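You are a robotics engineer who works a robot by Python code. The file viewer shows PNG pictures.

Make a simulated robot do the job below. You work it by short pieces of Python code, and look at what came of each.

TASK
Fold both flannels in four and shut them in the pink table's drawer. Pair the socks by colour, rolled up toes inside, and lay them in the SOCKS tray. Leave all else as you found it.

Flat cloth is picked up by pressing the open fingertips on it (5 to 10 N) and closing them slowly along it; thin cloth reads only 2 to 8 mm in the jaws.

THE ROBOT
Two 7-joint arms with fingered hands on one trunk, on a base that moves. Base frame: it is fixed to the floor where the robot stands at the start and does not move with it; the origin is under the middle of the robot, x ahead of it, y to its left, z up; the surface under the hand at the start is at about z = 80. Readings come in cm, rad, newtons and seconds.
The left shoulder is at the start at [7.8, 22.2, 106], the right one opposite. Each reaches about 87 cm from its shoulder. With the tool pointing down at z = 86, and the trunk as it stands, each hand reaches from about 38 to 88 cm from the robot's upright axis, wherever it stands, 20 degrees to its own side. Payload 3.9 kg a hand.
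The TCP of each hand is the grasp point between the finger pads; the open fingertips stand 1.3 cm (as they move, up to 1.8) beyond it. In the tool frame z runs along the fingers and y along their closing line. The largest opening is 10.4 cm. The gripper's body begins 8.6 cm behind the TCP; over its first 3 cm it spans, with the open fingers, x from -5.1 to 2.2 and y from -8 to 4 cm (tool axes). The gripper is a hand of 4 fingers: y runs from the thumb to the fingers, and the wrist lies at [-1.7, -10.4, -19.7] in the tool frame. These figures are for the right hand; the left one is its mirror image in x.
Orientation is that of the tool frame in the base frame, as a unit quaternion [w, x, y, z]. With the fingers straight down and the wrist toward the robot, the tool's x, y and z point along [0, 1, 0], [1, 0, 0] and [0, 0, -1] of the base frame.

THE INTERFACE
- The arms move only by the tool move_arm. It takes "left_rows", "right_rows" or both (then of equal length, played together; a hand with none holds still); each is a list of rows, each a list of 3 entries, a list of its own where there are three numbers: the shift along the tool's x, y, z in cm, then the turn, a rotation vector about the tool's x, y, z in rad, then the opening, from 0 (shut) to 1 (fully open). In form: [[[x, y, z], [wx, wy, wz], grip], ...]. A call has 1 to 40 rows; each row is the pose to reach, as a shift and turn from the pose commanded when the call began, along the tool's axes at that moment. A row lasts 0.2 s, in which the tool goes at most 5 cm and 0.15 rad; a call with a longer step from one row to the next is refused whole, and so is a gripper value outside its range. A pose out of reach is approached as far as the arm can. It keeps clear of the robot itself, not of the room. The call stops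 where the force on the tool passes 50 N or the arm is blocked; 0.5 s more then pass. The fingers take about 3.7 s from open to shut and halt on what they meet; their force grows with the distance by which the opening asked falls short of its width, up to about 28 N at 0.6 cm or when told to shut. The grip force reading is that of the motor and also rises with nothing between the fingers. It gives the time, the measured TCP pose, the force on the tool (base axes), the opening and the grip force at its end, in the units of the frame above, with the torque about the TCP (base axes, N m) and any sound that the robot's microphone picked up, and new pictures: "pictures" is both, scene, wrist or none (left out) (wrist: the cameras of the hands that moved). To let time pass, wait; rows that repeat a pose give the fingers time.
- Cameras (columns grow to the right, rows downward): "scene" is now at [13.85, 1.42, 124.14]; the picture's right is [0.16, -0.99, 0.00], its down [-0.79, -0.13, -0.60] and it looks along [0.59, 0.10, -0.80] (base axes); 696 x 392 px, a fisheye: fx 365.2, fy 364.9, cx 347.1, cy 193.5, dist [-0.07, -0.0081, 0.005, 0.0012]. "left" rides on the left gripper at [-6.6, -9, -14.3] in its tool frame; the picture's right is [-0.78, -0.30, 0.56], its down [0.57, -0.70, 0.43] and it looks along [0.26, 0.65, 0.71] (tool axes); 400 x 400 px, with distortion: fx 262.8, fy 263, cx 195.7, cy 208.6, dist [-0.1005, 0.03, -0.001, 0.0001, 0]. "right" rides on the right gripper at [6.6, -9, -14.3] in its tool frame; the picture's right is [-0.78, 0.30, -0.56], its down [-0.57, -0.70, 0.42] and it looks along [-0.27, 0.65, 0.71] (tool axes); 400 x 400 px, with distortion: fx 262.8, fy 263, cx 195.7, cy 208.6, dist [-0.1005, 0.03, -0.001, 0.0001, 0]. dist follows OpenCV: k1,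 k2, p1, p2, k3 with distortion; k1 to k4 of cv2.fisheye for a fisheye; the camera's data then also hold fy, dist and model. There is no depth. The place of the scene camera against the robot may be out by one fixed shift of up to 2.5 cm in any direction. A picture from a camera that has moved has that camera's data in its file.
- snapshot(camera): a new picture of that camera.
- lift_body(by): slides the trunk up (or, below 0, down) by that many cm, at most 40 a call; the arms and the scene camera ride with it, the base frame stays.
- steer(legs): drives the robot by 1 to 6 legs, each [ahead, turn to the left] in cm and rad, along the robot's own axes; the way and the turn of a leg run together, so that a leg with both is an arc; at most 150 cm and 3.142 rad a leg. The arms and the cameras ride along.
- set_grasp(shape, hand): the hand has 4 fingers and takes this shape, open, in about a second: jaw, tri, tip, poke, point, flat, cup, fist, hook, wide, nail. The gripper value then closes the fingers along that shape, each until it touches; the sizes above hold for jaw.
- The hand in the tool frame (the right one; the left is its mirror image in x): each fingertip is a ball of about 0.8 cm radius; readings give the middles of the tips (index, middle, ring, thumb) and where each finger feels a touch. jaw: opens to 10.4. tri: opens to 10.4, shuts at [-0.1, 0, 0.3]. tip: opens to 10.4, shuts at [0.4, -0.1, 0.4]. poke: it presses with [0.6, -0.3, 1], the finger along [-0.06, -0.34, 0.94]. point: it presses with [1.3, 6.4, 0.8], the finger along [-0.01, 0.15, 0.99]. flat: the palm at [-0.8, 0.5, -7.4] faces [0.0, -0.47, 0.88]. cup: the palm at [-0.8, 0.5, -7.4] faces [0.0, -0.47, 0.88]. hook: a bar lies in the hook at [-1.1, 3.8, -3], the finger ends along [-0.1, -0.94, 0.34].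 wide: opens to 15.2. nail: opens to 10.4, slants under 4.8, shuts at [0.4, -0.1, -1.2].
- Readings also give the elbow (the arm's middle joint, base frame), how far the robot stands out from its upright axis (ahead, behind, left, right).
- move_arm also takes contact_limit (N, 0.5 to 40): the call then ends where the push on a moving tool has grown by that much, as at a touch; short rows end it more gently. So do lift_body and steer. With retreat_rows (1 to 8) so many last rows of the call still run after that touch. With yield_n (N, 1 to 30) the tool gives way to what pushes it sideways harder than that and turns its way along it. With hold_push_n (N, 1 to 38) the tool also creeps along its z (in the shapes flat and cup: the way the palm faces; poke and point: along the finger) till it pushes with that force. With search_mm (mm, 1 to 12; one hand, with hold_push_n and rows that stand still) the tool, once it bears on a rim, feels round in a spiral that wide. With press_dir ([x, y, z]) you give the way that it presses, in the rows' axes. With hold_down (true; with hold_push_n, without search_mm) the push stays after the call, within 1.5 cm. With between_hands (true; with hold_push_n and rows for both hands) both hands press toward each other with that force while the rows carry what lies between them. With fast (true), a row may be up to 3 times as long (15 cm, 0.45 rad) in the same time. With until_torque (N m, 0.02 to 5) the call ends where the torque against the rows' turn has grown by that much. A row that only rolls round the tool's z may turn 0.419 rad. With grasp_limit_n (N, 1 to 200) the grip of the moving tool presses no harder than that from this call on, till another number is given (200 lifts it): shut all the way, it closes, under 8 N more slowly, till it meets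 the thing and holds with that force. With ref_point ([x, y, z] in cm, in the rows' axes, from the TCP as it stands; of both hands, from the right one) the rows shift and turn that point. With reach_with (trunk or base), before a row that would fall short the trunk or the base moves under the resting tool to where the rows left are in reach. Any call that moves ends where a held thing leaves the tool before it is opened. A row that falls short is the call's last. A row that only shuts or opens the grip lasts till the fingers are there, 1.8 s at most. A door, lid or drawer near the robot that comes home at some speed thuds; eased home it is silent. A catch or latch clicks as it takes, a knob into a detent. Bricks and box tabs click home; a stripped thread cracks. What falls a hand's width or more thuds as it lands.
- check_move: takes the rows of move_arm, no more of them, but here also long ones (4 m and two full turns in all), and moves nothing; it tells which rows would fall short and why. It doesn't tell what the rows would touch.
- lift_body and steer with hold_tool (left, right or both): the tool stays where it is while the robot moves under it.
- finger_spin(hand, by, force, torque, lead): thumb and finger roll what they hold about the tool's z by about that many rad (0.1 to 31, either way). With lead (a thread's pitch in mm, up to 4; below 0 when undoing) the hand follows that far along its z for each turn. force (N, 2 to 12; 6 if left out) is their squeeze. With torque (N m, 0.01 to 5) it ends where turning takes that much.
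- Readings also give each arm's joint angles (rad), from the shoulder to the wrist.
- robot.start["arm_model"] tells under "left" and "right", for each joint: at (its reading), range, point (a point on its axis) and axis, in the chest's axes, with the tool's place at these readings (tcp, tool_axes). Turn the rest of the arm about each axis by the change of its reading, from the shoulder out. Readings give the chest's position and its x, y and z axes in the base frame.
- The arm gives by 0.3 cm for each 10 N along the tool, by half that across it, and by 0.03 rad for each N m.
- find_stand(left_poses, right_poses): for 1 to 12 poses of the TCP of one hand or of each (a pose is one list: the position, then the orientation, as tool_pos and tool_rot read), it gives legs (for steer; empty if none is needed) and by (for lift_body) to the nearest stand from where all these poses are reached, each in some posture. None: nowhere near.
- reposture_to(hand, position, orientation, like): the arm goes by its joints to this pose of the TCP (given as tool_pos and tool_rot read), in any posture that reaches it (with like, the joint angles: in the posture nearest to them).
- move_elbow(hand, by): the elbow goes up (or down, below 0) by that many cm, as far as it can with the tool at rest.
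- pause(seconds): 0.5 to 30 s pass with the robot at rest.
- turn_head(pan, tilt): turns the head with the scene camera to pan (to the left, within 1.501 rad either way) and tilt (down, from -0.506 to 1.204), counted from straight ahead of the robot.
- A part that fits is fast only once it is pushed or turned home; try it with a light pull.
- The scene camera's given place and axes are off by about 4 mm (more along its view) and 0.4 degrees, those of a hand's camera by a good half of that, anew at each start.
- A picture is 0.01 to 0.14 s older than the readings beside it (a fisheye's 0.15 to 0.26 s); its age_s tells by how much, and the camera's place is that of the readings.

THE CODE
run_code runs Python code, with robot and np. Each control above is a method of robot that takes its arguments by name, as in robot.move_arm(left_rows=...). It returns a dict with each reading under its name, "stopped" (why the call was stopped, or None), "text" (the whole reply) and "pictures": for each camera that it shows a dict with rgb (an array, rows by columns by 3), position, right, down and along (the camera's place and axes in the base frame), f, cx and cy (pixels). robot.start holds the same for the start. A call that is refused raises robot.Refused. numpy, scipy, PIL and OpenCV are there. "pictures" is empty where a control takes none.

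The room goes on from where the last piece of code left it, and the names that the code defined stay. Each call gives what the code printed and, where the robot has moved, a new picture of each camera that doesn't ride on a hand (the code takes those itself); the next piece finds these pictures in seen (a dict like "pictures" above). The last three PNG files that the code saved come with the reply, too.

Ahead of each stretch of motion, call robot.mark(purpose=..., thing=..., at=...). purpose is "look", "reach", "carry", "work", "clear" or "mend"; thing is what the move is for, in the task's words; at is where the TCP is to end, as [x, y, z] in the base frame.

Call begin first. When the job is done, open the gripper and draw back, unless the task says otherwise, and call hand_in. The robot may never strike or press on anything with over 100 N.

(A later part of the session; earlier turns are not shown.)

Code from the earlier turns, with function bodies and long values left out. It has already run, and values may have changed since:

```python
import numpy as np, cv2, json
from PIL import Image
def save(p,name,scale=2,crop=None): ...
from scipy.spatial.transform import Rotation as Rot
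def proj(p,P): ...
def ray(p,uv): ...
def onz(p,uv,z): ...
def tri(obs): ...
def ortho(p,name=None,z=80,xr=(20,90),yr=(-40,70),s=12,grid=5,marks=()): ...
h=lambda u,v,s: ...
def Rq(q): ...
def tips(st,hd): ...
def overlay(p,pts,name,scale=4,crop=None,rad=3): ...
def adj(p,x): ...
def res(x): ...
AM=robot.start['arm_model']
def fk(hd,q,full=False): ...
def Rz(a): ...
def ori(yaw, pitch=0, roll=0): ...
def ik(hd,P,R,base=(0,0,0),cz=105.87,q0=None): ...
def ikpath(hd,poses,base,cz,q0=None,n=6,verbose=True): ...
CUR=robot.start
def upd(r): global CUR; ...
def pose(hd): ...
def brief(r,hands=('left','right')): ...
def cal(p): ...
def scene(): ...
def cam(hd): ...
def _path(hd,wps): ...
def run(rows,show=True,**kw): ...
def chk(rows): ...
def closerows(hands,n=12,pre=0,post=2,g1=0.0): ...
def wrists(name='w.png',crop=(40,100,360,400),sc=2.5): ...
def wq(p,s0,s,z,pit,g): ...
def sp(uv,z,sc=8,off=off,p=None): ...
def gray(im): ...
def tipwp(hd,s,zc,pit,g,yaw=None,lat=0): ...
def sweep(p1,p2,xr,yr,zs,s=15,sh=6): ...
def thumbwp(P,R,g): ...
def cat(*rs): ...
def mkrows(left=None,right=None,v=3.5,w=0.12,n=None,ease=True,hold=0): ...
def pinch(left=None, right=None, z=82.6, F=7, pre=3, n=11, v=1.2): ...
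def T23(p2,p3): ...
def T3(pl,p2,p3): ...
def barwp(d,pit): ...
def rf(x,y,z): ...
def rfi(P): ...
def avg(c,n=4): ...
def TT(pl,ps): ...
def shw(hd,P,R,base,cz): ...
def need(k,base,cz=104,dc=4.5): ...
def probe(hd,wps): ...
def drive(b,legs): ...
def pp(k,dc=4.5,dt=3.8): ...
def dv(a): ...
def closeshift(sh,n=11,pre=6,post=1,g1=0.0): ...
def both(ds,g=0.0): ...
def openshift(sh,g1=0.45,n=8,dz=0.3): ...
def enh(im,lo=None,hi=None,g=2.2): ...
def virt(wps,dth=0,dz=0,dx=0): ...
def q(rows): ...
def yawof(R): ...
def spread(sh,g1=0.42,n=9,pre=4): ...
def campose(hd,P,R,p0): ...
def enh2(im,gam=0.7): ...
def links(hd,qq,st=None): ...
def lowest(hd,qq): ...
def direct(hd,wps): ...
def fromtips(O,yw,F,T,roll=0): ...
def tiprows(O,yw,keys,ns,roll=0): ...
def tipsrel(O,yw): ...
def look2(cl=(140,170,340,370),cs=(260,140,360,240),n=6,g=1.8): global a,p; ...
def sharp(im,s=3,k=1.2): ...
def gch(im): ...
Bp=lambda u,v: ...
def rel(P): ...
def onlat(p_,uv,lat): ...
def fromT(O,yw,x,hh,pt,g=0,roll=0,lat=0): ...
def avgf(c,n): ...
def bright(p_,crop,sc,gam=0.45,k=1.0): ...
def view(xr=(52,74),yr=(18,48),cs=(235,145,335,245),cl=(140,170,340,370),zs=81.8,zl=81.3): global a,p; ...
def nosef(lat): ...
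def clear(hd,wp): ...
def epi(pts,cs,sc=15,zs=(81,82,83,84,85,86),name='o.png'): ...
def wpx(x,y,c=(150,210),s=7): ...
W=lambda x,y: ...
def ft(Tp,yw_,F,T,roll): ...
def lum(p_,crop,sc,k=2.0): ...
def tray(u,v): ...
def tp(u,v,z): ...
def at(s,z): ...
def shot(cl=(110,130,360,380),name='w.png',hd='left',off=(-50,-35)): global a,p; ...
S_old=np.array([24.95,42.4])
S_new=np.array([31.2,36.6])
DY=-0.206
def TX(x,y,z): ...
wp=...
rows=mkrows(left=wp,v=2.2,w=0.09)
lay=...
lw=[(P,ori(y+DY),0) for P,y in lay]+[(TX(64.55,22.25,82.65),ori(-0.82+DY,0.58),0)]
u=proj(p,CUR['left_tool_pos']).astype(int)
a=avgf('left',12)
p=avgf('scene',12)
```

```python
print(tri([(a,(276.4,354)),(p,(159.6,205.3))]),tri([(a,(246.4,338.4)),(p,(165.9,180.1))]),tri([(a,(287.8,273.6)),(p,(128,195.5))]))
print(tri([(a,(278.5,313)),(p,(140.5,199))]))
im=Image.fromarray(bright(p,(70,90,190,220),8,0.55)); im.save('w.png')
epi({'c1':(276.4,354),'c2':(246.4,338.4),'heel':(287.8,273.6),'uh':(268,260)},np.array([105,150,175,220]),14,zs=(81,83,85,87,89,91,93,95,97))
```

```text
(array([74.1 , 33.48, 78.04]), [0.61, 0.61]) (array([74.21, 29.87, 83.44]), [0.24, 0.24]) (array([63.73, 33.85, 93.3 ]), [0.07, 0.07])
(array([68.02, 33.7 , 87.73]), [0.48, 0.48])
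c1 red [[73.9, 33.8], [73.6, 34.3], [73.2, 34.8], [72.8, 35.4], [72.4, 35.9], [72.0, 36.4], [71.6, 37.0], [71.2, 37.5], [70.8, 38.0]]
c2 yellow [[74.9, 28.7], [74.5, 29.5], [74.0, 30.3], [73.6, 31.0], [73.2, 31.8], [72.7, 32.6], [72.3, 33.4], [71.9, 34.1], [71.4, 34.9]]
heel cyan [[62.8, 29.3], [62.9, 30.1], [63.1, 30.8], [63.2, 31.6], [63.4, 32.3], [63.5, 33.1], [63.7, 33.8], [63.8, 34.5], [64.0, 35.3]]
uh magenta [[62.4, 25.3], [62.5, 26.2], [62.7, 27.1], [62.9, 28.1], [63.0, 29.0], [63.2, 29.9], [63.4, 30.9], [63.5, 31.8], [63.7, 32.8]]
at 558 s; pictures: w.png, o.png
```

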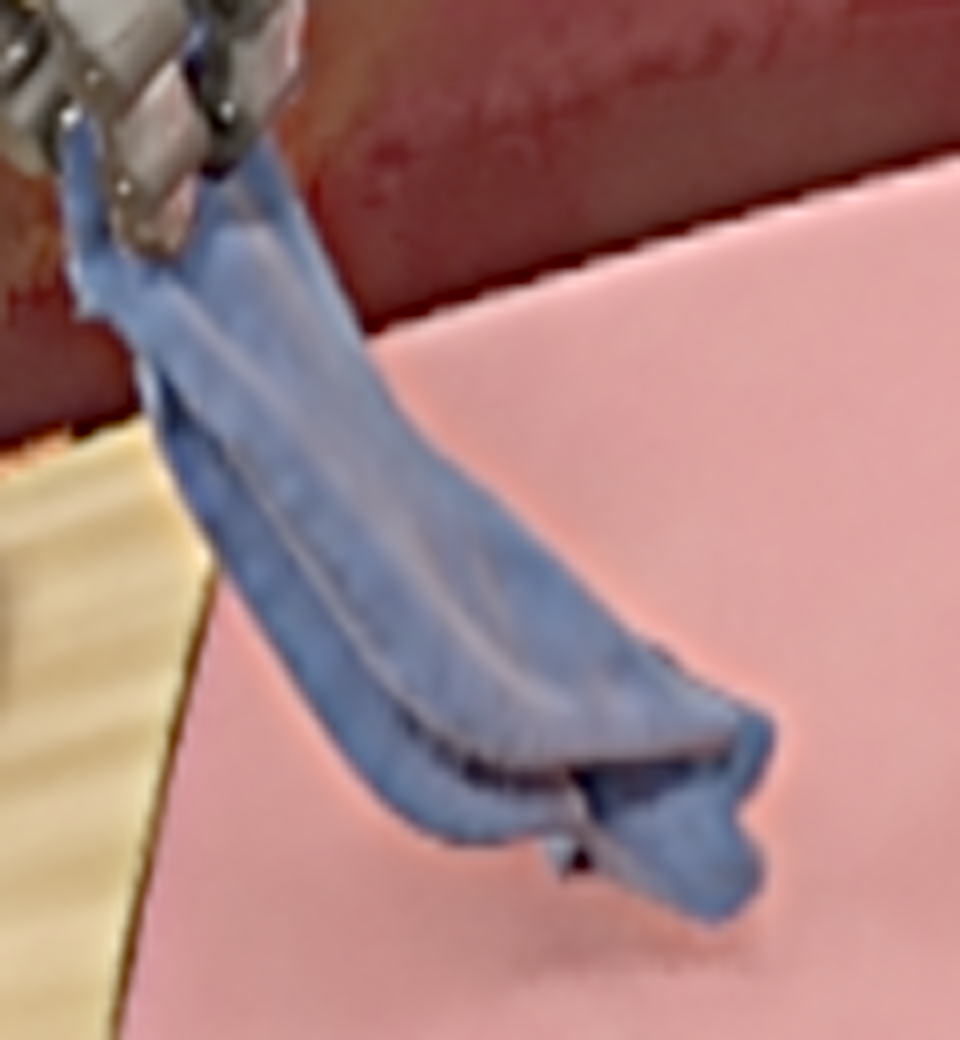

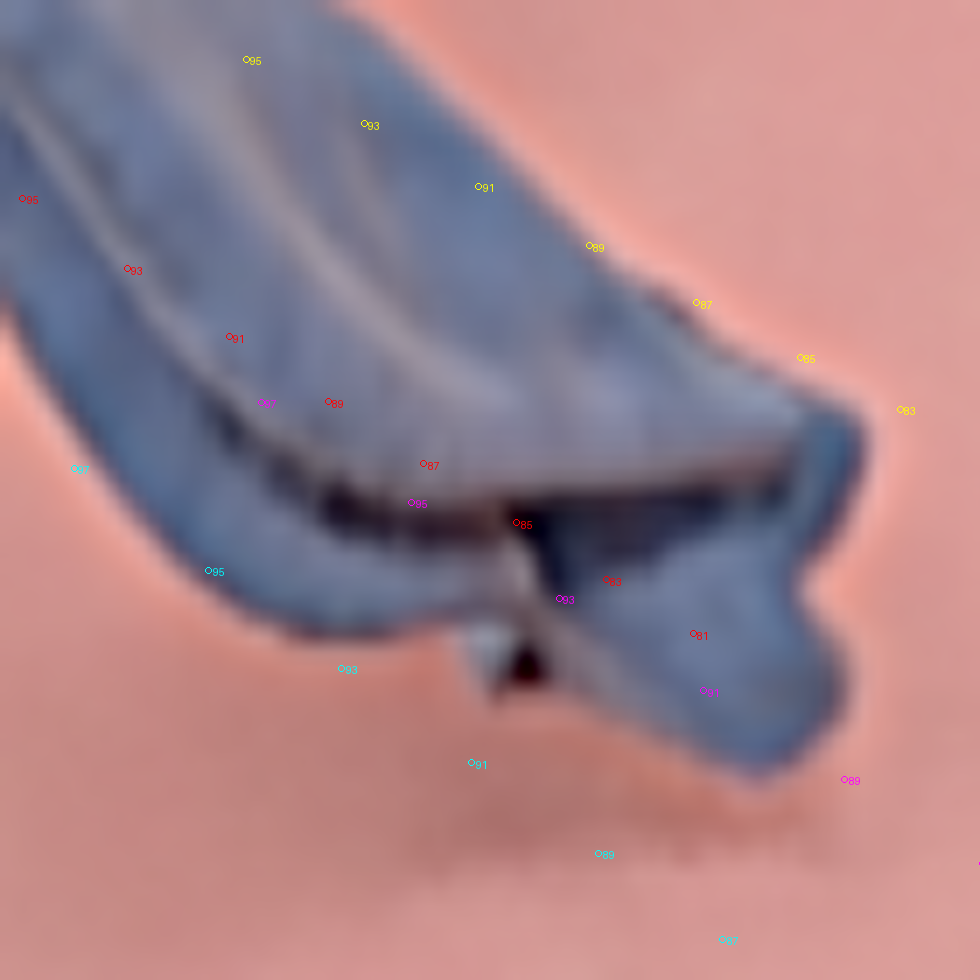

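```python
print(np.array(AM['left']['range']).round(2).tolist())
base=CUR['robot x, y, heading']; cz=CUR['chest position'][2]
def family(hd,P,R,n=60,seed=0):
    rng=np.random.default_rng(seed); lo,hi=np.array(AM[hd]['range']).T; out=[]
    for i in range(n):
        q0=np.array([rng.uniform(0.2,2.0),rng.uniform(0.3,2.0),rng.uniform(-2.5,-0.4),rng.uniform(1,2),rng.uniform(-2.5,2.5),rng.uniform(-1.2,1.4),rng.uniform(-2.8,2.8)])
        qq,e,er,m=ik(hd,P,R,base,cz,q0)
        if e<0.1 and er<0.01: out.append((lowest(hd,qq)[2],qq.round(2),m,lowest(hd,qq)[0]))
    return sorted(out,key=lambda x:(x[1][6]>0,x[0]))
for w in (lw[3],lw[5],lw[7],lw[8]):
    print(w[0].round(1))
    f=family('left',w[0],w[1],30)
    for x in f[::max(1,len(f)//9)]: print('  ',x)
```

```text
[[-1.15, 2.97], [-0.4, 2.57], [-2.57, 2.57], [0.03, 2.51], [-2.86, 2.86], [-2.01, 2.01], [-3.0, 3.0]]
[64.1 21.6 97.8]
   (np.float64(95.6), array([ 0.28,  0.81,  0.29,  2.15,  1.71, -1.97, -0.7 ]), 0.03, np.float64(32.5))
   (np.float64(106.8), array([ 0.17,  1.3 ,  0.16,  2.13,  2.01, -1.55, -0.81]), 0.39, np.float64(32.4))
   (np.float64(120.4), array([ 0.34,  1.8 , -0.21,  2.1 ,  2.38, -1.2 , -1.05]), 0.41, np.float64(32.2))
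   (np.float64(124.1), array([ 1.66,  1.89, -1.61,  2.14,  2.43, -1.12, -1.14]), 0.38, np.float64(32.1))
   (np.float64(115.8), array([ 0.28,  1.65, -0.31,  1.81, -0.87,  1.3 ,  1.83]), 0.7, np.float64(29.0))
   (np.float64(120.1), array([ 0.56,  1.8 , -0.7 ,  1.85, -0.72,  1.2 ,  1.72]), 0.66, np.float64(28.9))
   (np.float64(120.3), array([ 0.58,  1.81, -0.72,  1.85, -0.72,  1.2 ,  1.72]), 0.66, np.float64(28.9))
   (np.float64(121.3), array([ 0.81,  1.84, -0.98,  1.87, -0.69,  1.18,  1.69]), 0.64, np.float64(28.8))
   (np.float64(121.9), array([ 0.97,  1.85, -1.15,  1.88, -0.68,  1.16,  1.68]), 0.63, np.float64(28.8))
   (np.float64(122.9), array([ 1.43,  1.86, -1.64,  1.89, -0.67,  1.14,  1.65]), 0.62, np.float64(28.8))
   (np.float64(125.0), array([ 2.26,  1.83, -2.53,  1.88, -0.63,  1.1 ,  1.59]), 0.03, np.float64(28.8))
   (np.float64(135.1), array([-0.31,  2.53, -0.22,  1.94,  0.14,  1.  ,  1.09]), 0.03, np.float64(29.3))
[63.  11.  93.2]
   (np.float64(86.8), array([ 0.29,  0.15,  0.04,  2.3 ,  0.6 , -1.97, -0.3 ]), 0.03, np.float64(28.5))
   (np.float64(105.3), array([ 0.35,  1.24, -0.23,  2.  , -1.69,  1.16,  2.97]), 0.03, np.float64(28.4))
   (np.float64(111.9), array([ 0.43,  1.49, -0.46,  2.38,  1.35, -0.95,  0.26]), 0.13, np.float64(28.0))
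   (np.float64(114.2), array([ 0.52,  1.56, -0.56,  2.39,  1.37, -0.88,  0.28]), 0.12, np.float64(27.9))
   (np.float64(117.5), array([ 0.84,  1.63, -0.91,  2.03, -1.39,  0.77,  2.96]), 0.04, np.float64(28.4))
   (np.float64(118.0), array([ 0.78,  1.67, -0.86,  2.41,  1.41, -0.76,  0.3 ]), 0.11, np.float64(27.7))
   (np.float64(121.8), array([ 1.39,  1.69, -1.55,  2.05, -1.28,  0.63,  2.91]), 0.09, np.float64(28.1))
   (np.float64(128.3), array([ 2.22,  1.59, -2.52,  2.05, -1.  ,  0.41,  2.71]), 0.04, np.float64(27.1))
   (np.float64(128.8), array([ 2.3 ,  1.61, -2.54,  2.4 ,  1.42, -0.4 ,  0.39]), 0.03, np.float64(27.3))
   (np.float64(131.6), array([-0.57,  2.37,  0.45,  2.31,  1.83, -0.28,  0.21]), 0.19, np.float64(28.2))
[68.8  4.4 85.6]
   (np.float64(88.4), array([ 0.33, -0.37,  0.07,  1.93, -0.27, -1.57, -0.23]), 0.04, np.float64(21.0))
   (np.float64(110.5), array([ 0.91,  1.23, -0.96,  1.85, -2.14,  1.  , -2.37]), 0.63, np.float64(20.2))
   (np.float64(113.7), array([ 1.08,  1.28, -1.18,  1.85, -2.09,  0.92, -2.3 ]), 0.66, np.float64(20.1))
   (np.float64(114.9), array([ 1.15,  1.29, -1.26,  1.85, -2.08,  0.89, -2.28]), 0.66, np.float64(20.1))
   (np.float64(122.1), array([ 1.61,  1.28, -1.81,  1.84, -1.99,  0.69, -2.12]), 0.67, np.float64(20.0))
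   (np.float64(129.2), array([ 2.02,  1.09, -2.33,  1.82, -1.91,  0.45, -1.91]), 0.24, np.float64(19.9))
   (np.float64(92.3), array([ 0.36,  0.66, -0.48,  2.07,  0.43, -1.43,  0.63]), 0.45, np.float64(18.6))
   (np.float64(104.2), array([ 0.65,  1.12, -0.88,  2.12,  0.65, -1.16,  1.01]), 0.39, np.float64(17.3))
   (np.float64(109.8), array([ 0.88,  1.25, -1.16,  2.14,  0.69, -1.02,  1.16]), 0.37, np.float64(17.0))
   (np.float64(117.5), array([ 1.34,  1.33, -1.69,  2.15,  0.7 , -0.83,  1.38]), 0.36, np.float64(16.7))
   (np.float64(129.0), array([ 2.04,  1.12, -2.54,  2.1 ,  0.51, -0.48,  1.93]), 0.03, np.float64(16.9))
[65.8  8.8 82.6]
   (np.float64(86.0), array([-0.21, -0.35,  0.1 ,  2.27,  0.53, -1.11, -0.84]), 0.05, np.float64(7.9))
   (np.float64(98.2), array([-0.14,  1.05, -0.22,  2.04, -2.35,  0.29, -2.97]), 0.03, np.float64(9.1))
   (np.float64(100.6), array([-0.09,  1.15, -0.28,  2.07, -2.53,  0.28, -2.69]), 0.31, np.float64(8.3))
   (np.float64(104.1), array([ 0.01,  1.28, -0.39,  2.13, -2.83,  0.3 , -2.27]), 0.03, np.float64(7.9))
   (np.float64(115.7), array([ 0.94,  1.56, -1.46,  2.3 ,  2.7 ,  0.57, -1.19]), 0.17, np.float64(8.0))
   (np.float64(92.6), array([-0.24,  0.8 , -0.39,  2.2 ,  0.14, -0.4 ,  0.5 ]), 0.31, np.float64(5.9))
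   (np.float64(99.1), array([-0.11,  1.12, -0.57,  2.09, -0.48, -0.28,  1.39]), 0.42, np.float64(2.9))
   (np.float64(106.3), array([ 0.17,  1.39, -0.86,  2.04, -0.96, -0.34,  2.13]), 0.47, np.float64(3.4))
   (np.float64(111.3), array([ 0.56,  1.51, -1.3 ,  2.04, -1.07, -0.46,  2.41]), 0.47, np.float64(4.5))
at 558 s; pictures: none, as the robot has not moved
```

```python
lay=[(TX(56,45.2,106),-1.9,0),(TX(57.3,41.8,104),-1.9,0),(TX(58.8,38,101.3),-1.9,0.0),(TX(60.2,34.4,97.8),-1.9,0.05),(TX(60,27.5,96.5),-1.62,0.2),(TX(61.3,23.8,93.2),-1.2,0.36),(TX(64.3,21,89.3),-0.82,0.48),(TX(68.0,18.8,85.8),-0.68,0.54)]
lw=[(P,ori(y+DY,pt),0) for P,y,pt in lay]+[(TX(64.55,22.25,82.65),ori(-0.82+DY,0.58),0)]
fine=[]
Pp,Rp=pose('left')
for P_,R_,g_ in lw:
    for s in (0.5,1.0): fine.append((Pp+(P_-Pp)*s,Rot.from_rotvec(Rot.from_matrix(R_@Rp.T).as_rotvec()*s).as_matrix()@Rp,0))
    Pp,Rp=P_,R_
print(clear('left',fine)); print(q(mkrows(left=lw,v=2.0,w=0.1)))
```

```text
[ 64.6  33.4 107.2] [ 1.81  2.15 -1.82  1.8  -0.69  1.56  1.59] 0.0 0.0 margin 0.41 low 38.2 elbow z 122.3
[ 62.2  33.  106. ] [ 1.8   2.22 -1.83  1.91 -0.71  1.52  1.61] 0.0 0.0 margin 0.35 low 37.0 elbow z 121.8
[ 62.5  31.2 105. ] [ 1.8   2.17 -1.85  1.92 -0.71  1.46  1.62] 0.0 0.0 margin 0.4 low 36.0 elbow z 122.1
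[ 62.7  29.4 104. ] [ 1.79  2.12 -1.87  1.92 -0.7   1.41  1.63] 0.0 0.0 margin 0.44 low 35.0 elbow z 122.5
[ 63.1  27.4 102.6] [ 1.78  2.06 -1.89  1.92 -0.7   1.34  1.64] 0.0 0.0 margin 0.5 low 33.7 elbow z 122.8
[ 63.4  25.4 101.3] [ 1.76  2.   -1.91  1.91 -0.69  1.27  1.65] 0.0 0.0 margin 0.57 low 32.3 elbow z 123.2
[63.8 23.5 99.6] [ 1.74  1.94 -1.94  1.9  -0.65  1.2   1.62] 0.0 0.0 margin 0.61 low 30.1 elbow z 123.3
[64.1 21.6 97.8] [ 1.71  1.87 -1.97  1.89 -0.61  1.13  1.58] 0.0 0.0 margin 0.6 low 28.0 elbow z 123.4
[63.3 18.2 97.2] [ 1.69  1.86 -1.99  1.96 -0.54  0.94  1.66] 0.01 0.0 margin 0.55 low 26.1 elbow z 123.3
[62.5 14.8 96.5] [ 1.67  1.85 -2.    2.04 -0.48  0.73  1.71] 0.01 0.0 margin 0.47 low 24.1 elbow z 123.1
[62.7 12.9 94.8] [ 1.61  1.87 -2.04  2.15 -0.39  0.44  1.71] 0.0 0.0 margin 0.36 low 21.0 elbow z 122.7
[63.  11.  93.2] [ 1.41  1.87 -1.94  2.33  0.1   0.07  1.29] 0.01 0.001 margin 0.18 low 17.9 elbow z 122.1
[64.2  9.3 91.2] [ 0.31  1.69 -0.82  2.32 -0.03 -0.19  1.43] 0.0 0.0 margin 0.2 low 14.7 elbow z 115.7
[65.3  7.6 89.3] [ 0.24  1.48 -0.79  2.3  -0.17 -0.46  1.48] 0.02 0.0 margin 0.22 low 11.5 elbow z 109.6
[66.9  6.1 87.6] [ 0.26  1.34 -0.83  2.22 -0.24 -0.54  1.47] 0.01 0.0 margin 0.3 low 9.2 elbow z 105.7
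[68.5  4.7 85.8] [ 0.27  1.21 -0.85  2.12 -0.31 -0.6   1.48] 0.01 0.0 margin 0.39 low 6.8 elbow z 102.2
[67.2  6.7 84.2] [ 0.11  1.22 -0.76  2.11 -0.46 -0.45  1.54] 0.01 0.001 margin 0.41 low 4.8 elbow z 101.9
[65.8  8.8 82.6] [-0.07  1.18 -0.61  2.07 -0.63 -0.28  1.59] 0.0 0.0 margin 0.44 low 2.9 elbow z 100.6
2.9
OK
at 558 s; pictures: scene
```

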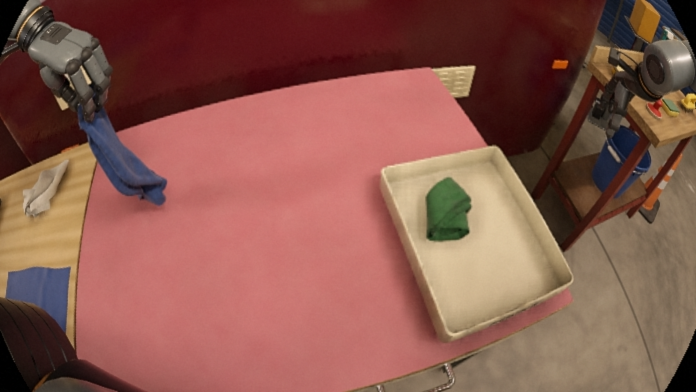

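```python
robot.mark(purpose='work',thing='blue socks: lay them out, toes turned in',at=lw[7][0].round(1).tolist())
r=run(mkrows(left=lw[:3],v=1.4))
a=avgf('left',10); p=avgf('scene',10)
def wide(cs,cl=(130,160,370,400)):
    Image.fromarray(np.hstack([bright(a,cl,1000/(cl[3]-cl[1]),0.6)[:1000],bright(p,cs,1000/(cs[3]-cs[1]),0.55)[:1000]])).save('w.png')
wide((90,110,215,235))
```

```text
t 561.6 stopped: None base [12.26, 22.6, -0.598] chest z 113.3
  left [63.39, 25.45, 101.26] yaw -2.10 z [-0.  0. -1.] F [-0.5, 0.1, -0.2] gap 0.57 gf 14.4 q [1.794, 1.984, -1.941, 1.909, -0.691, 1.272, 1.653]
   left joints allow a turn about the tool's z of [4.887, -1.047]
at 562 s; pictures: scene, w.png
```

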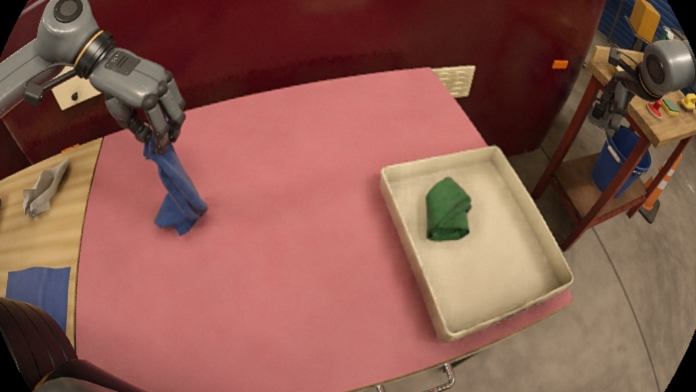

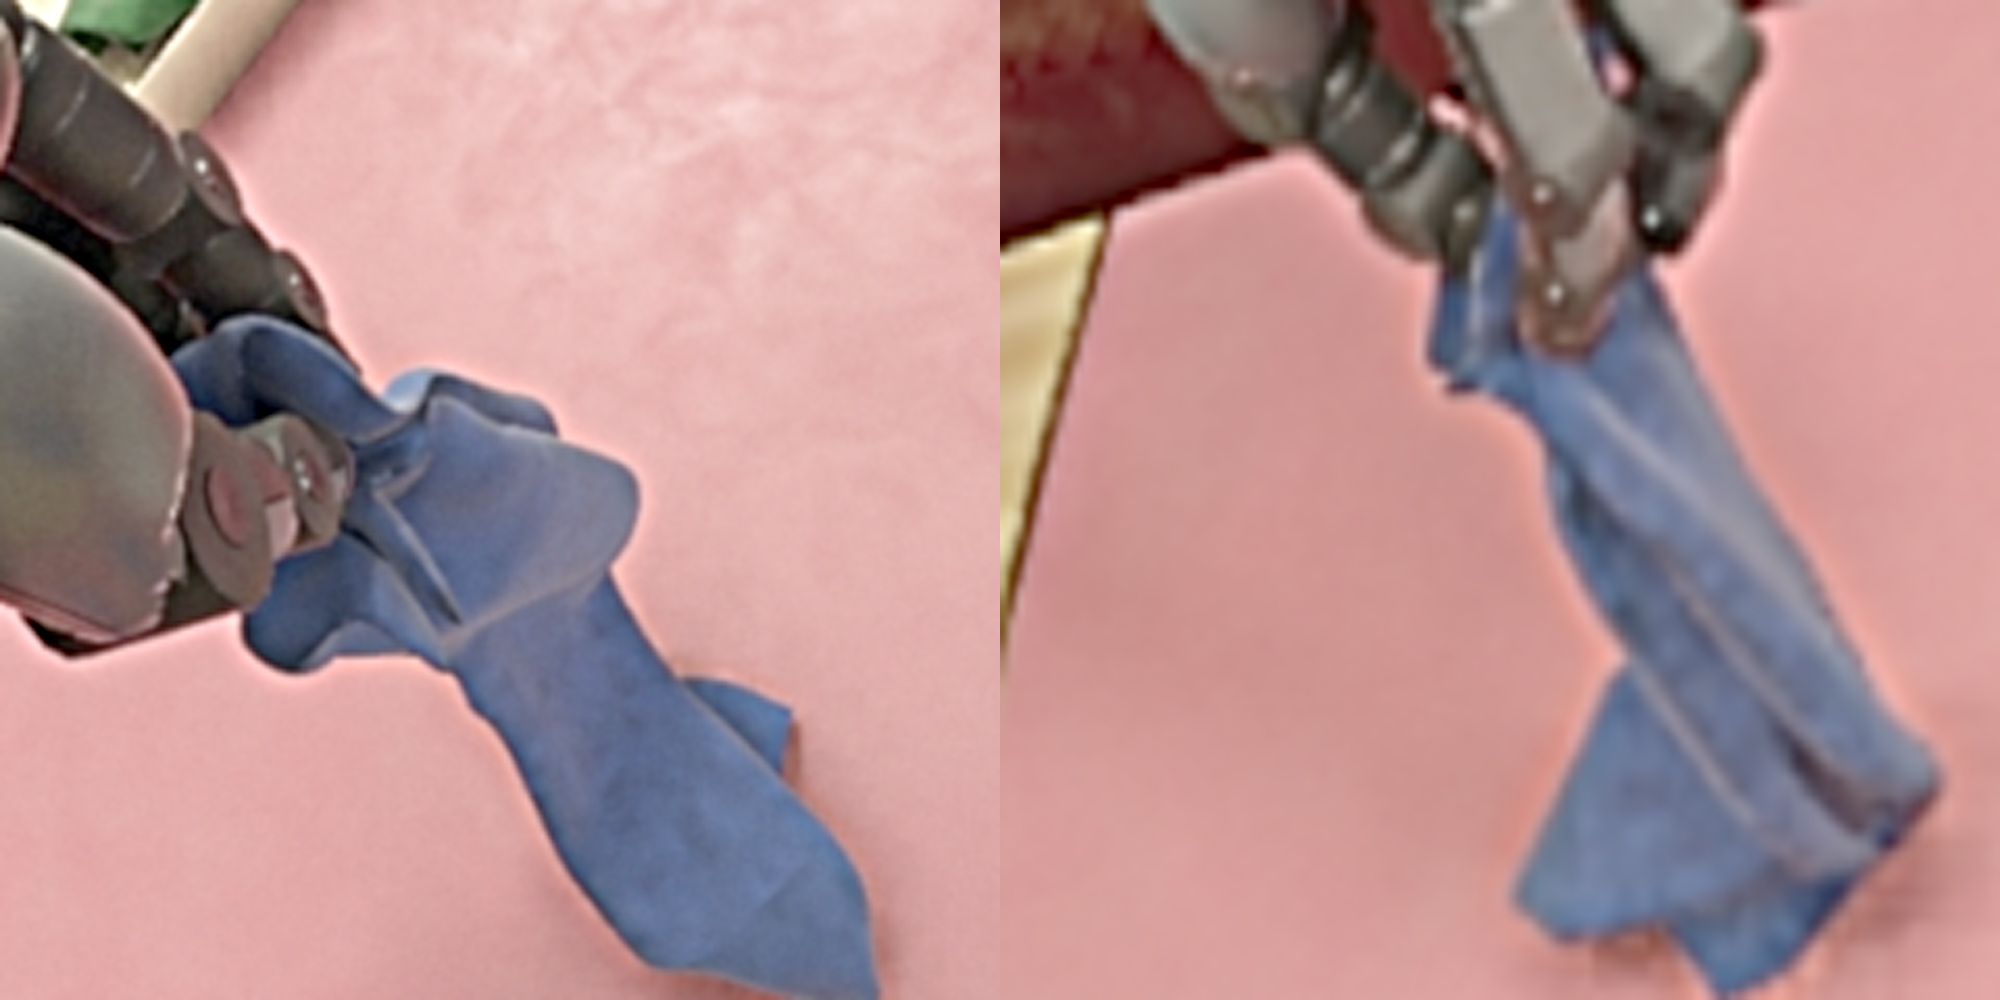

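```python
def maps(xr,yr,zs=80.8,zl=80.8,s=30):
    i1=ortho(p,None,z=zs,xr=xr,yr=yr,s=s,marks=tips(CUR,'left')); i2=ortho(a,None,z=zl,xr=xr,yr=yr,s=s,marks=tips(CUR,'left'))
    Image.fromarray(enh(np.hstack([i1,i2]),g=2.0)).save('o.png')
maps((54,80),(14,42))
```

```text
at 562 s; pictures: o.png
```

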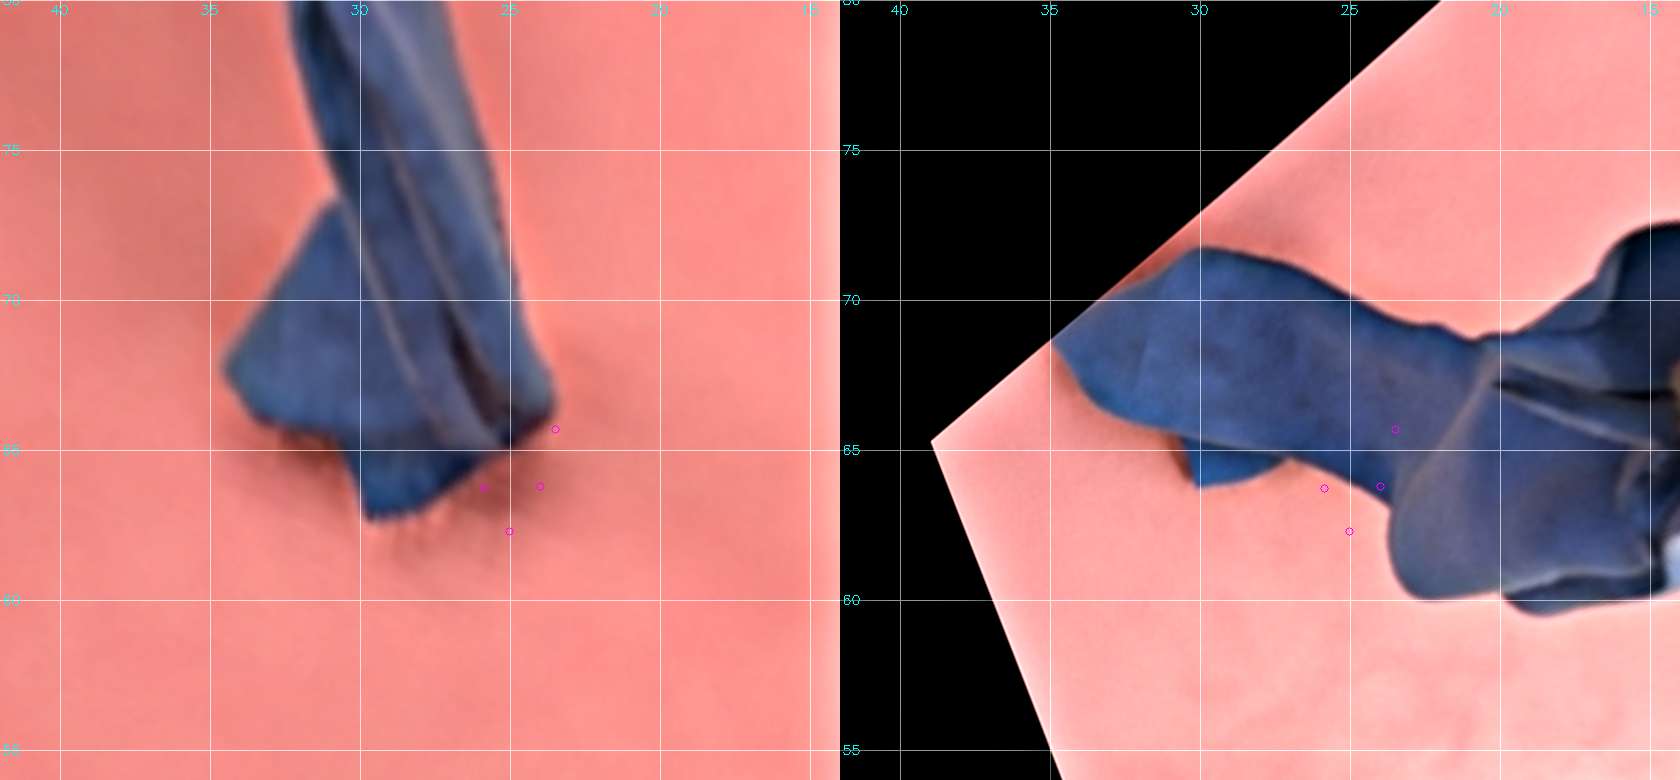

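```python
r=run(mkrows(left=lw[3:6],v=1.5,w=0.09))
a=avgf('left',10); p=avgf('scene',10)
wide((140,120,265,245)); maps((54,80),(6,36))
```

```text
t 566.2 stopped: None base [12.26, 22.6, -0.598] chest z 113.3
  left [62.98, 10.92, 93.17] yaw -1.41 z [ 0.06 -0.34 -0.94] F [-0.6, 0.0, 0.1] gap 0.57 gf 13.6 q [1.365, 1.85, -1.881, 2.311, 0.021, 0.08, 1.368]
   left joints allow a turn about the tool's z of [5.76, -0.524]
at 566 s; pictures: scene, w.png, o.png
```

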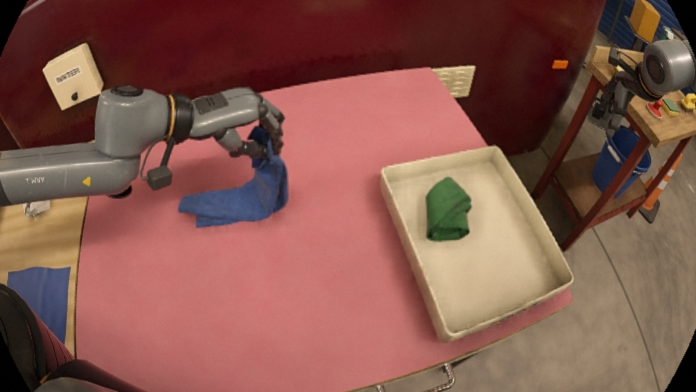

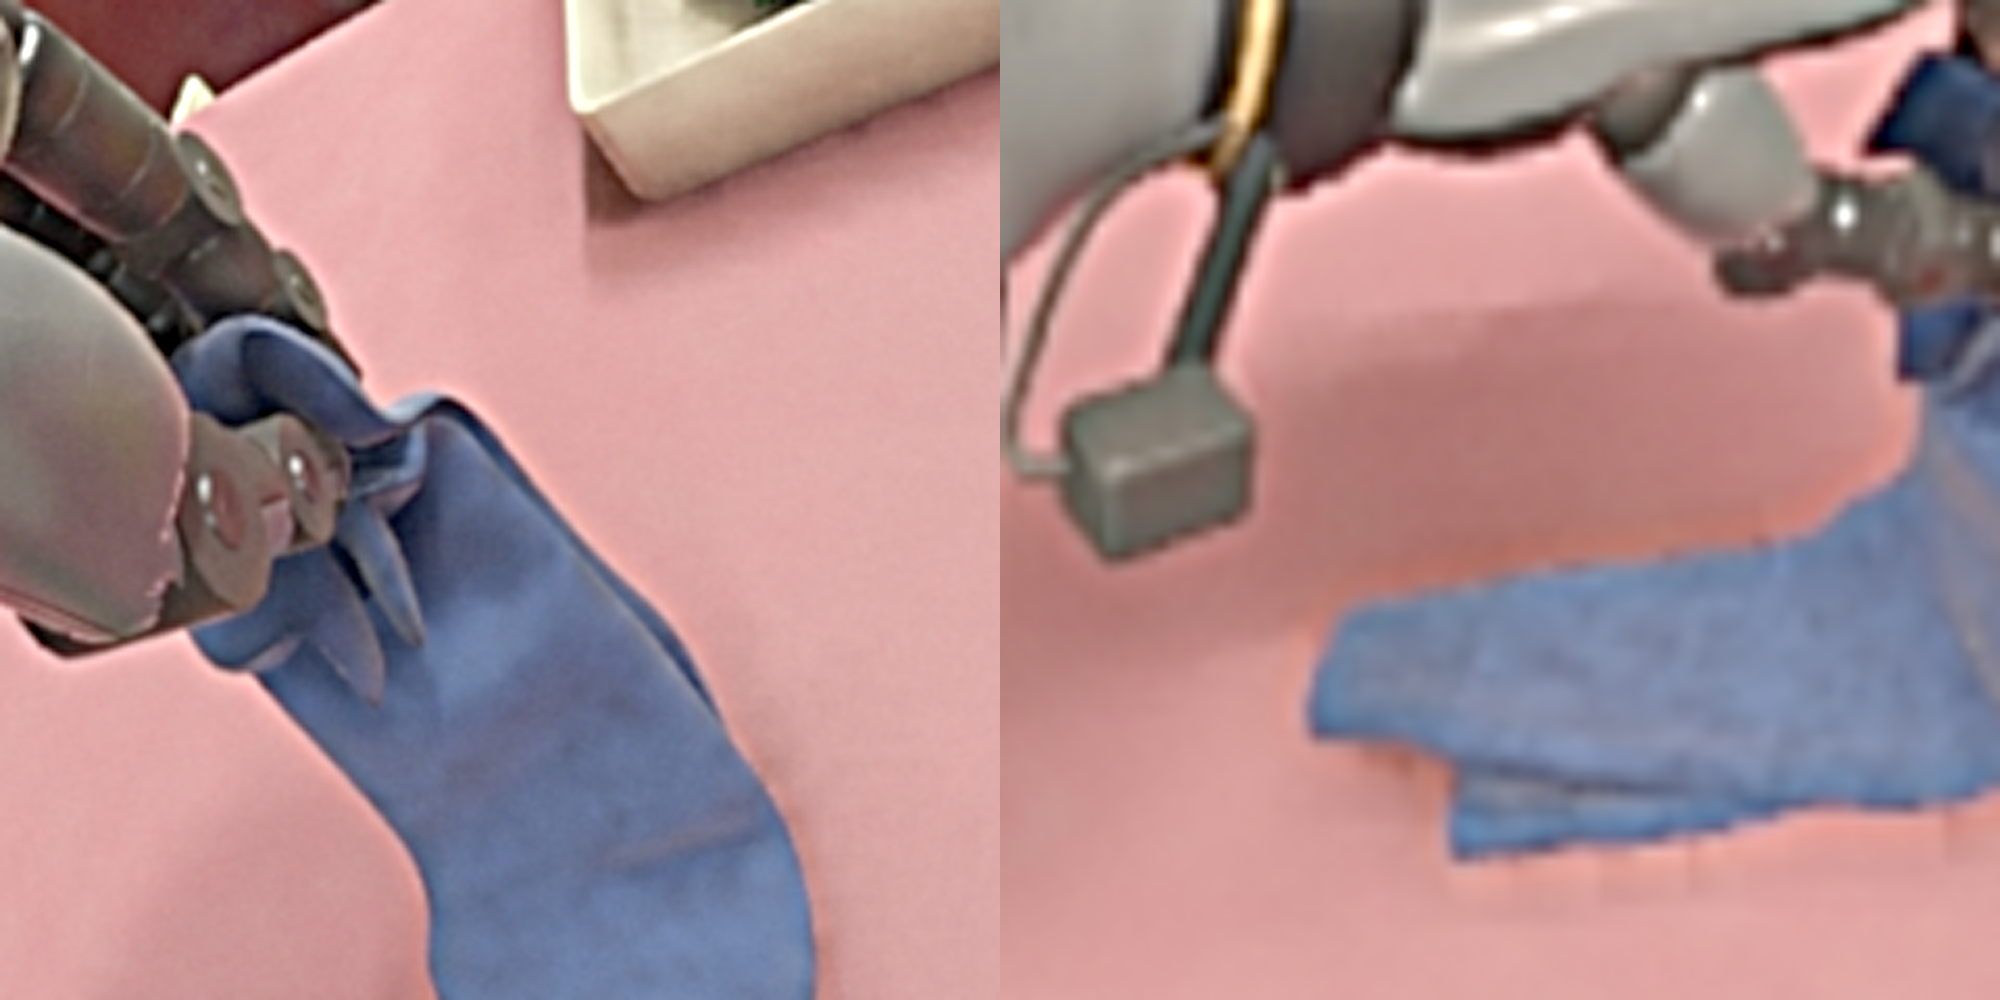

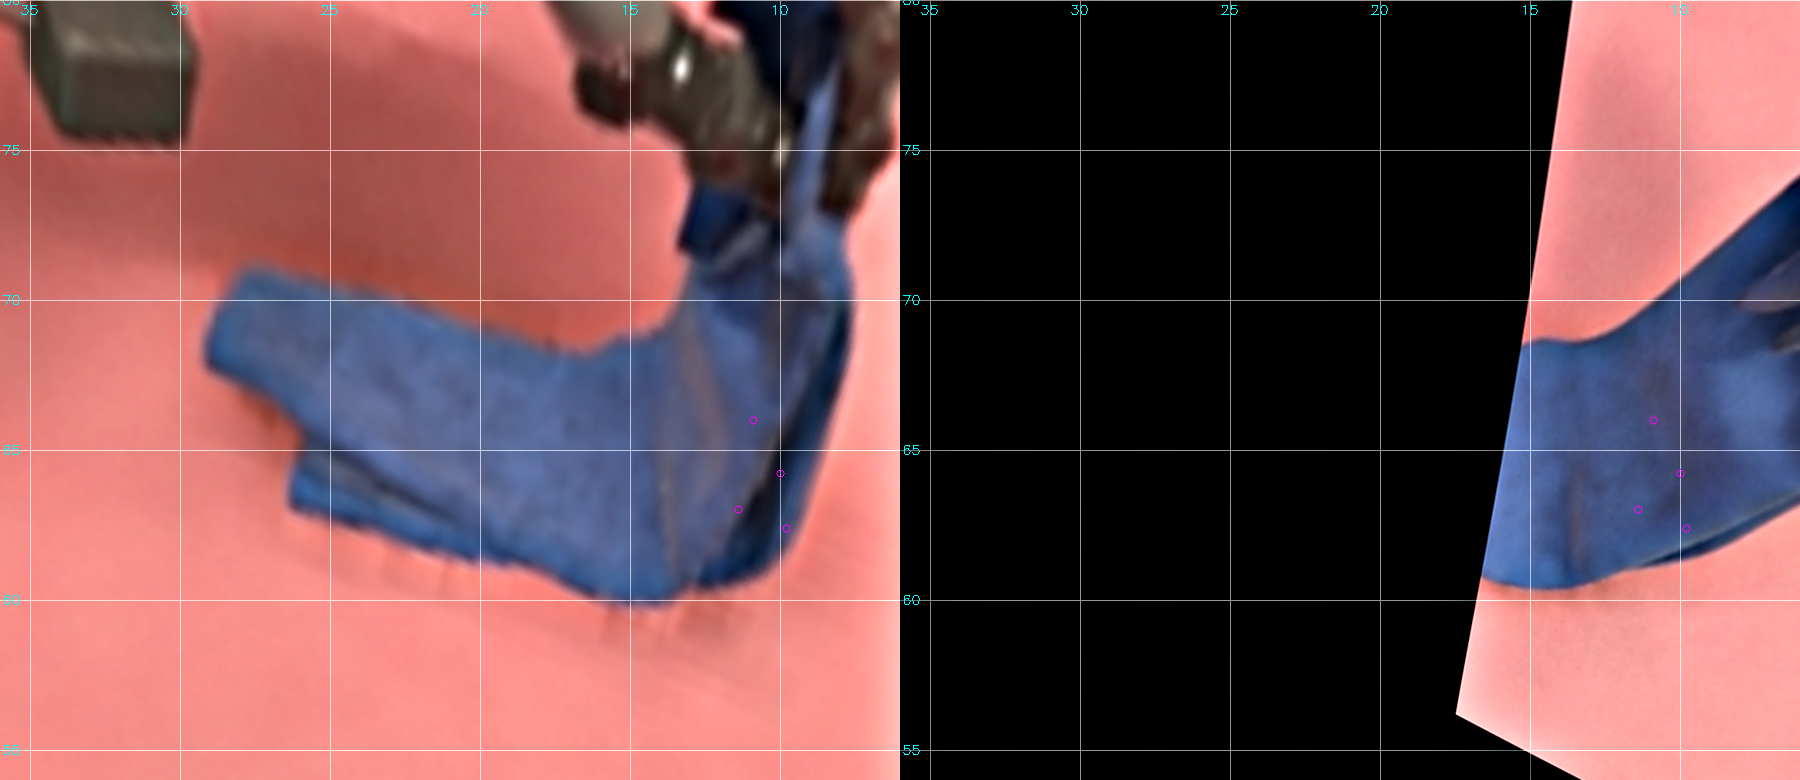

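```python
rows=mkrows(left=lw[6:8],v=1.2,w=0.06); print(q(rows))
r=run(rows); print(lowest('left',CUR['left_joint angles']))
a=avgf('left',10); p=avgf('scene',10)
wide((185,120,325,245)); maps((54,80),(0,30))
```

```text
OK
t 570.3 stopped: None base [12.26, 22.6, -0.598] chest z 113.18
  left [68.58, 4.77, 85.83] yaw -0.88 z [ 0.33 -0.4  -0.86] F [-0.8, 0.2, 0.2] gap 0.57 gf 13.3 q [0.278, 1.197, -0.846, 2.122, -0.291, -0.613, 1.454]
   left joints allow a turn about the tool's z of [5.76, -2.094]
(np.float64(7.0), array([-0.33,  0.22, -0.92]), np.float64(101.9))
at 570 s; pictures: scene, o.png
```

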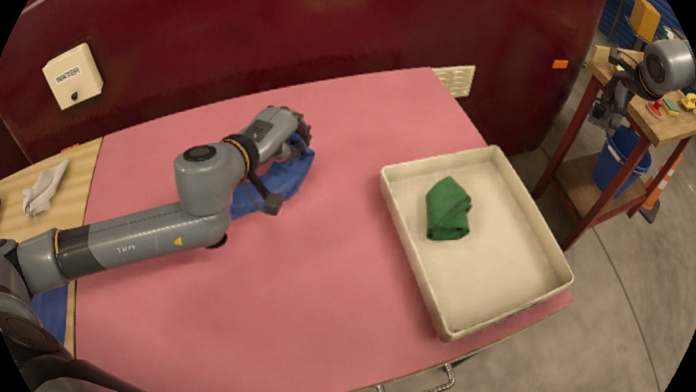

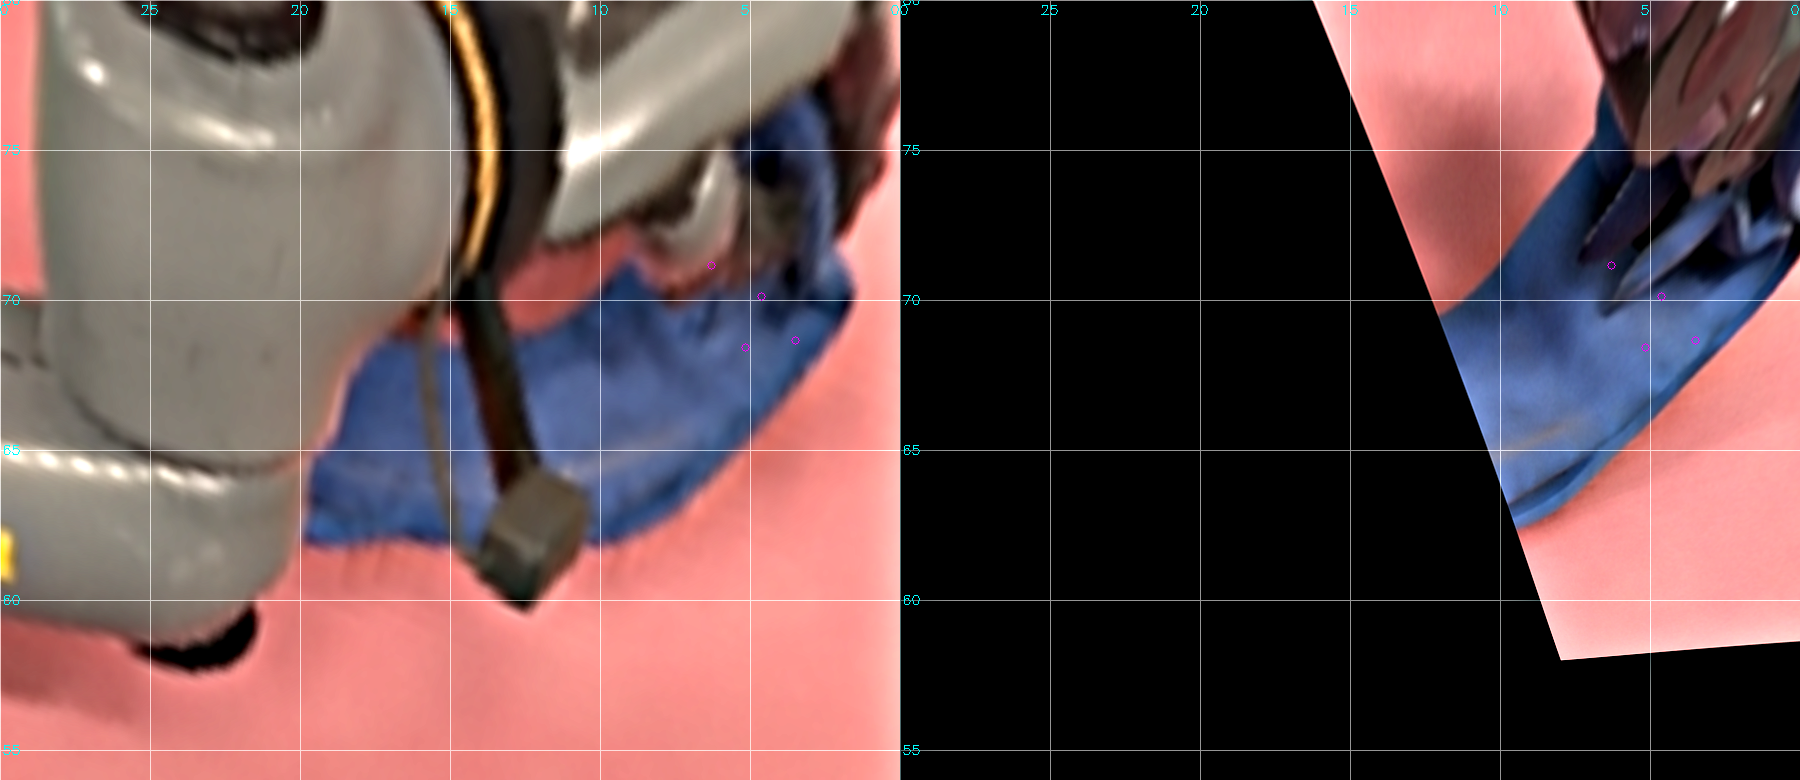

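```python
Hc=np.array([65.3,10.8]); yf=-1.0; yl=-1.62; rl=-0.08
rev=[((68.2,5.4,84.4),ori(-0.92,0.56),0),((67.6,6.7,83.3),ori(-0.97,0.58),0),((66.9,8.2,82.7),ori(yf,0.58),0)]
fk_=[((1.7,1.0),(-2.55,3.85)),((0.35,1.05),(-2.7,2.9)),((-0.5,1.1),(-2.85,2.95)),((-1.2,2.0),(-3.05,3.75))]
for ys in (-1.0,-1.2):
    Ob=Hc+5.9*dv(yf)
    sc=[fromtips(Ob,ys,F,T,rl) for F,T in fk_]
    ye=2*(-1.31)-ys
    mid=[((*(Hc+2.2*dv(yf)),86),ori((2*ys+ye)/3,-0.2),0),((*(Hc+0.3*dv(yf)),87.2),ori((ys+ye)/2,0.5),0),((*(Hc-1.5*dv(yl)),86.6),ori(ye,0.74),0),((*(Hc-3.8*dv(yl)),83.1),ori(ye,0.58),0)]
    up=[((66,9.5,86),ori(-1.0,0.4),0.4),((68,6.5,87),ori(ys,-0.2),0.4)]
    path=rev+up+sc+mid
    print(ys,clear('left',path)); print(q(direct('left',path)))
```

```text
[68.2  5.4 84.4] [ 0.18  1.18 -0.79  2.09 -0.41 -0.51  1.5 ] 0.01 0.0 margin 0.42 low 5.0 elbow z 101.0
[67.6  6.7 83.3] [ 0.07  1.17 -0.71  2.06 -0.52 -0.39  1.54] 0.01 0.001 margin 0.45 low 3.5 elbow z 100.3
[66.9  8.2 82.7] [-0.02  1.17 -0.64  2.06 -0.58 -0.31  1.56] 0.0 0.0 margin 0.45 low 2.9 elbow z 100.3
[66.   9.5 86. ] [ 0.27  1.51 -0.87  2.26 -0.14 -0.46  1.48] 0.0 0.0 margin 0.25 low 9.8 elbow z 110.1
[68.   6.5 87. ] [ 1.09  1.32 -1.25  2.1   1.17 -1.01  0.74] 0.0 0.0 margin 0.42 low 22.2 elbow z 114.1
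[68.4  6.  82.9] [ 1.2   1.02 -1.3   1.68  1.51 -1.3   0.54] 0.0 0.0 margin 0.71 low 21.1 elbow z 111.9
[68.   6.7 82.5] [ 1.17  1.08 -1.3   1.76  1.47 -1.24  0.56] 0.0 0.0 margin 0.75 low 20.8 elbow z 112.0
[67.7  7.1 82.5] [ 1.2   1.01 -1.32  1.66  1.55 -1.36  0.53] 0.01 0.0 margin 0.65 low 20.3 elbow z 111.8
[67.5  7.4 83.4] [ 1.23  0.96 -1.32  1.58  1.61 -1.45  0.5 ] 0.0 0.0 margin 0.56 low 20.6 elbow z 112.0
[66.5  8.9 86. ] [ 1.05  1.4  -1.25  2.16  1.25 -0.92  0.49] 0.0 0.0 margin 0.35 low 22.0 elbow z 114.8
[65.5 10.5 87.2] [-0.    1.5  -0.58  2.19  0.12 -0.02  1.04] 0.0 0.0 margin 0.32 low 9.6 elbow z 109.4
[65.4 12.3 86.6] [ 0.01  1.42 -0.63  1.91  0.09  0.58  0.9 ] 0.0 0.0 margin 0.6 low 4.3 elbow z 107.0
[65.5 14.6 83.1] [ 0.07  1.49 -0.74  1.9   0.01  0.54  0.97] 0.02 0.0 margin 0.62 low 4.0 elbow z 109.1
-1.0 2.9
OK
[68.2  5.4 84.4] [ 0.18  1.18 -0.79  2.09 -0.41 -0.51  1.5 ] 0.01 0.0 margin 0.42 low 5.0 elbow z 101.0
[67.6  6.7 83.3] [ 0.07  1.17 -0.71  2.06 -0.52 -0.39  1.54] 0.01 0.001 margin 0.45 low 3.5 elbow z 100.3
[66.9  8.2 82.7] [-0.02  1.17 -0.64  2.06 -0.58 -0.31  1.56] 0.0 0.0 margin 0.45 low 2.9 elbow z 100.3
[66.   9.5 86. ] [ 0.27  1.51 -0.87  2.26 -0.14 -0.46  1.48] 0.0 0.0 margin 0.25 low 9.8 elbow z 110.1
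[68.   6.5 87. ] [ 1.17  1.33 -1.32  2.07  1.3  -0.92  0.48] 0.0 0.0 margin 0.44 low 23.1 elbow z 115.5
[68.4  6.  82.9] [ 1.27  1.01 -1.39  1.66  1.57 -1.26  0.34] 0.0 0.0 margin 0.74 low 21.0 elbow z 113.2
[68.2  6.8 82.5] [ 1.24  1.07 -1.38  1.73  1.54 -1.21  0.35] 0.0 0.0 margin 0.78 low 20.7 elbow z 113.3
[68.   7.2 82.5] [ 1.28  0.99 -1.4   1.64  1.6  -1.32  0.33] 0.01 0.0 margin 0.68 low 20.3 elbow z 113.1
[67.8  7.6 83.4] [ 1.31  0.95 -1.41  1.57  1.64 -1.42  0.32] 0.0 0.0 margin 0.59 low 20.6 elbow z 113.3
[66.5  8.9 86. ] [ 1.14  1.41 -1.34  2.15  1.31 -0.87  0.41] 0.0 0.0 margin 0.36 low 22.3 elbow z 116.0
[65.5 10.5 87.2] [-0.    1.5  -0.58  2.19  0.1  -0.02  1.06] 0.0 0.0 margin 0.32 low 9.5 elbow z 109.4
[65.4 12.3 86.6] [-0.22  1.28 -0.4   2.04  0.04  0.33  0.88] 0.0 0.0 margin 0.47 low 4.3 elbow z 103.8
[65.5 14.6 83.1] [-0.19  1.4  -0.49  2.03  0.03  0.29  0.94] 0.02 0.0 margin 0.49 low 4.1 elbow z 106.8
-1.2 2.9
OK
at 570 s; pictures: scene
```

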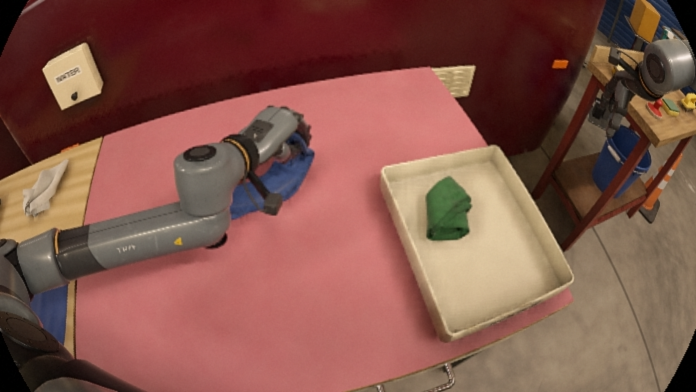

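```python
rows=mkrows(left=rev,v=0.7,w=0.06); print(len(rows['left_rows']),q(rows))
robot.mark(purpose='work',thing='blue socks: first turn of the roll',at=[66.9,8.2,82.7])
r=run(rows); print(lowest('left',CUR['left_joint angles']),(tips(CUR,'left')-[0,0,80.2]).round(2))
a=avgf('left',12); p=avgf('scene',12)
Image.fromarray(np.hstack([bright(a,(130,180,330,380),5,0.5),bright(p,(235,120,335,220),10,0.55)])).save('w.png'); maps((56,78),(-2,22),zs=81.8,zl=81.8)
```

```text
11 OK
t 572.7 stopped: None base [12.26, 22.6, -0.598] chest z 113.18
  left [66.84, 8.24, 82.64] yaw -1.00 z [ 0.3  -0.46 -0.84] F [-0.7, 0.0, 0.7] gap 0.57 gf 14.1 q [-0.009, 1.164, -0.653, 2.059, -0.562, -0.321, 1.539]
   left joints allow a turn about the tool's z of [5.236, -2.443]
(np.float64(2.9), array([-0.21,  0.27, -0.94]), np.float64(100.1)) [[66.77  6.98  2.54]
 [68.35  7.93  2.75]
 [69.58  9.48  2.71]
 [66.71  8.67  2.13]]
at 573 s; pictures: scene, w.png, o.png
```

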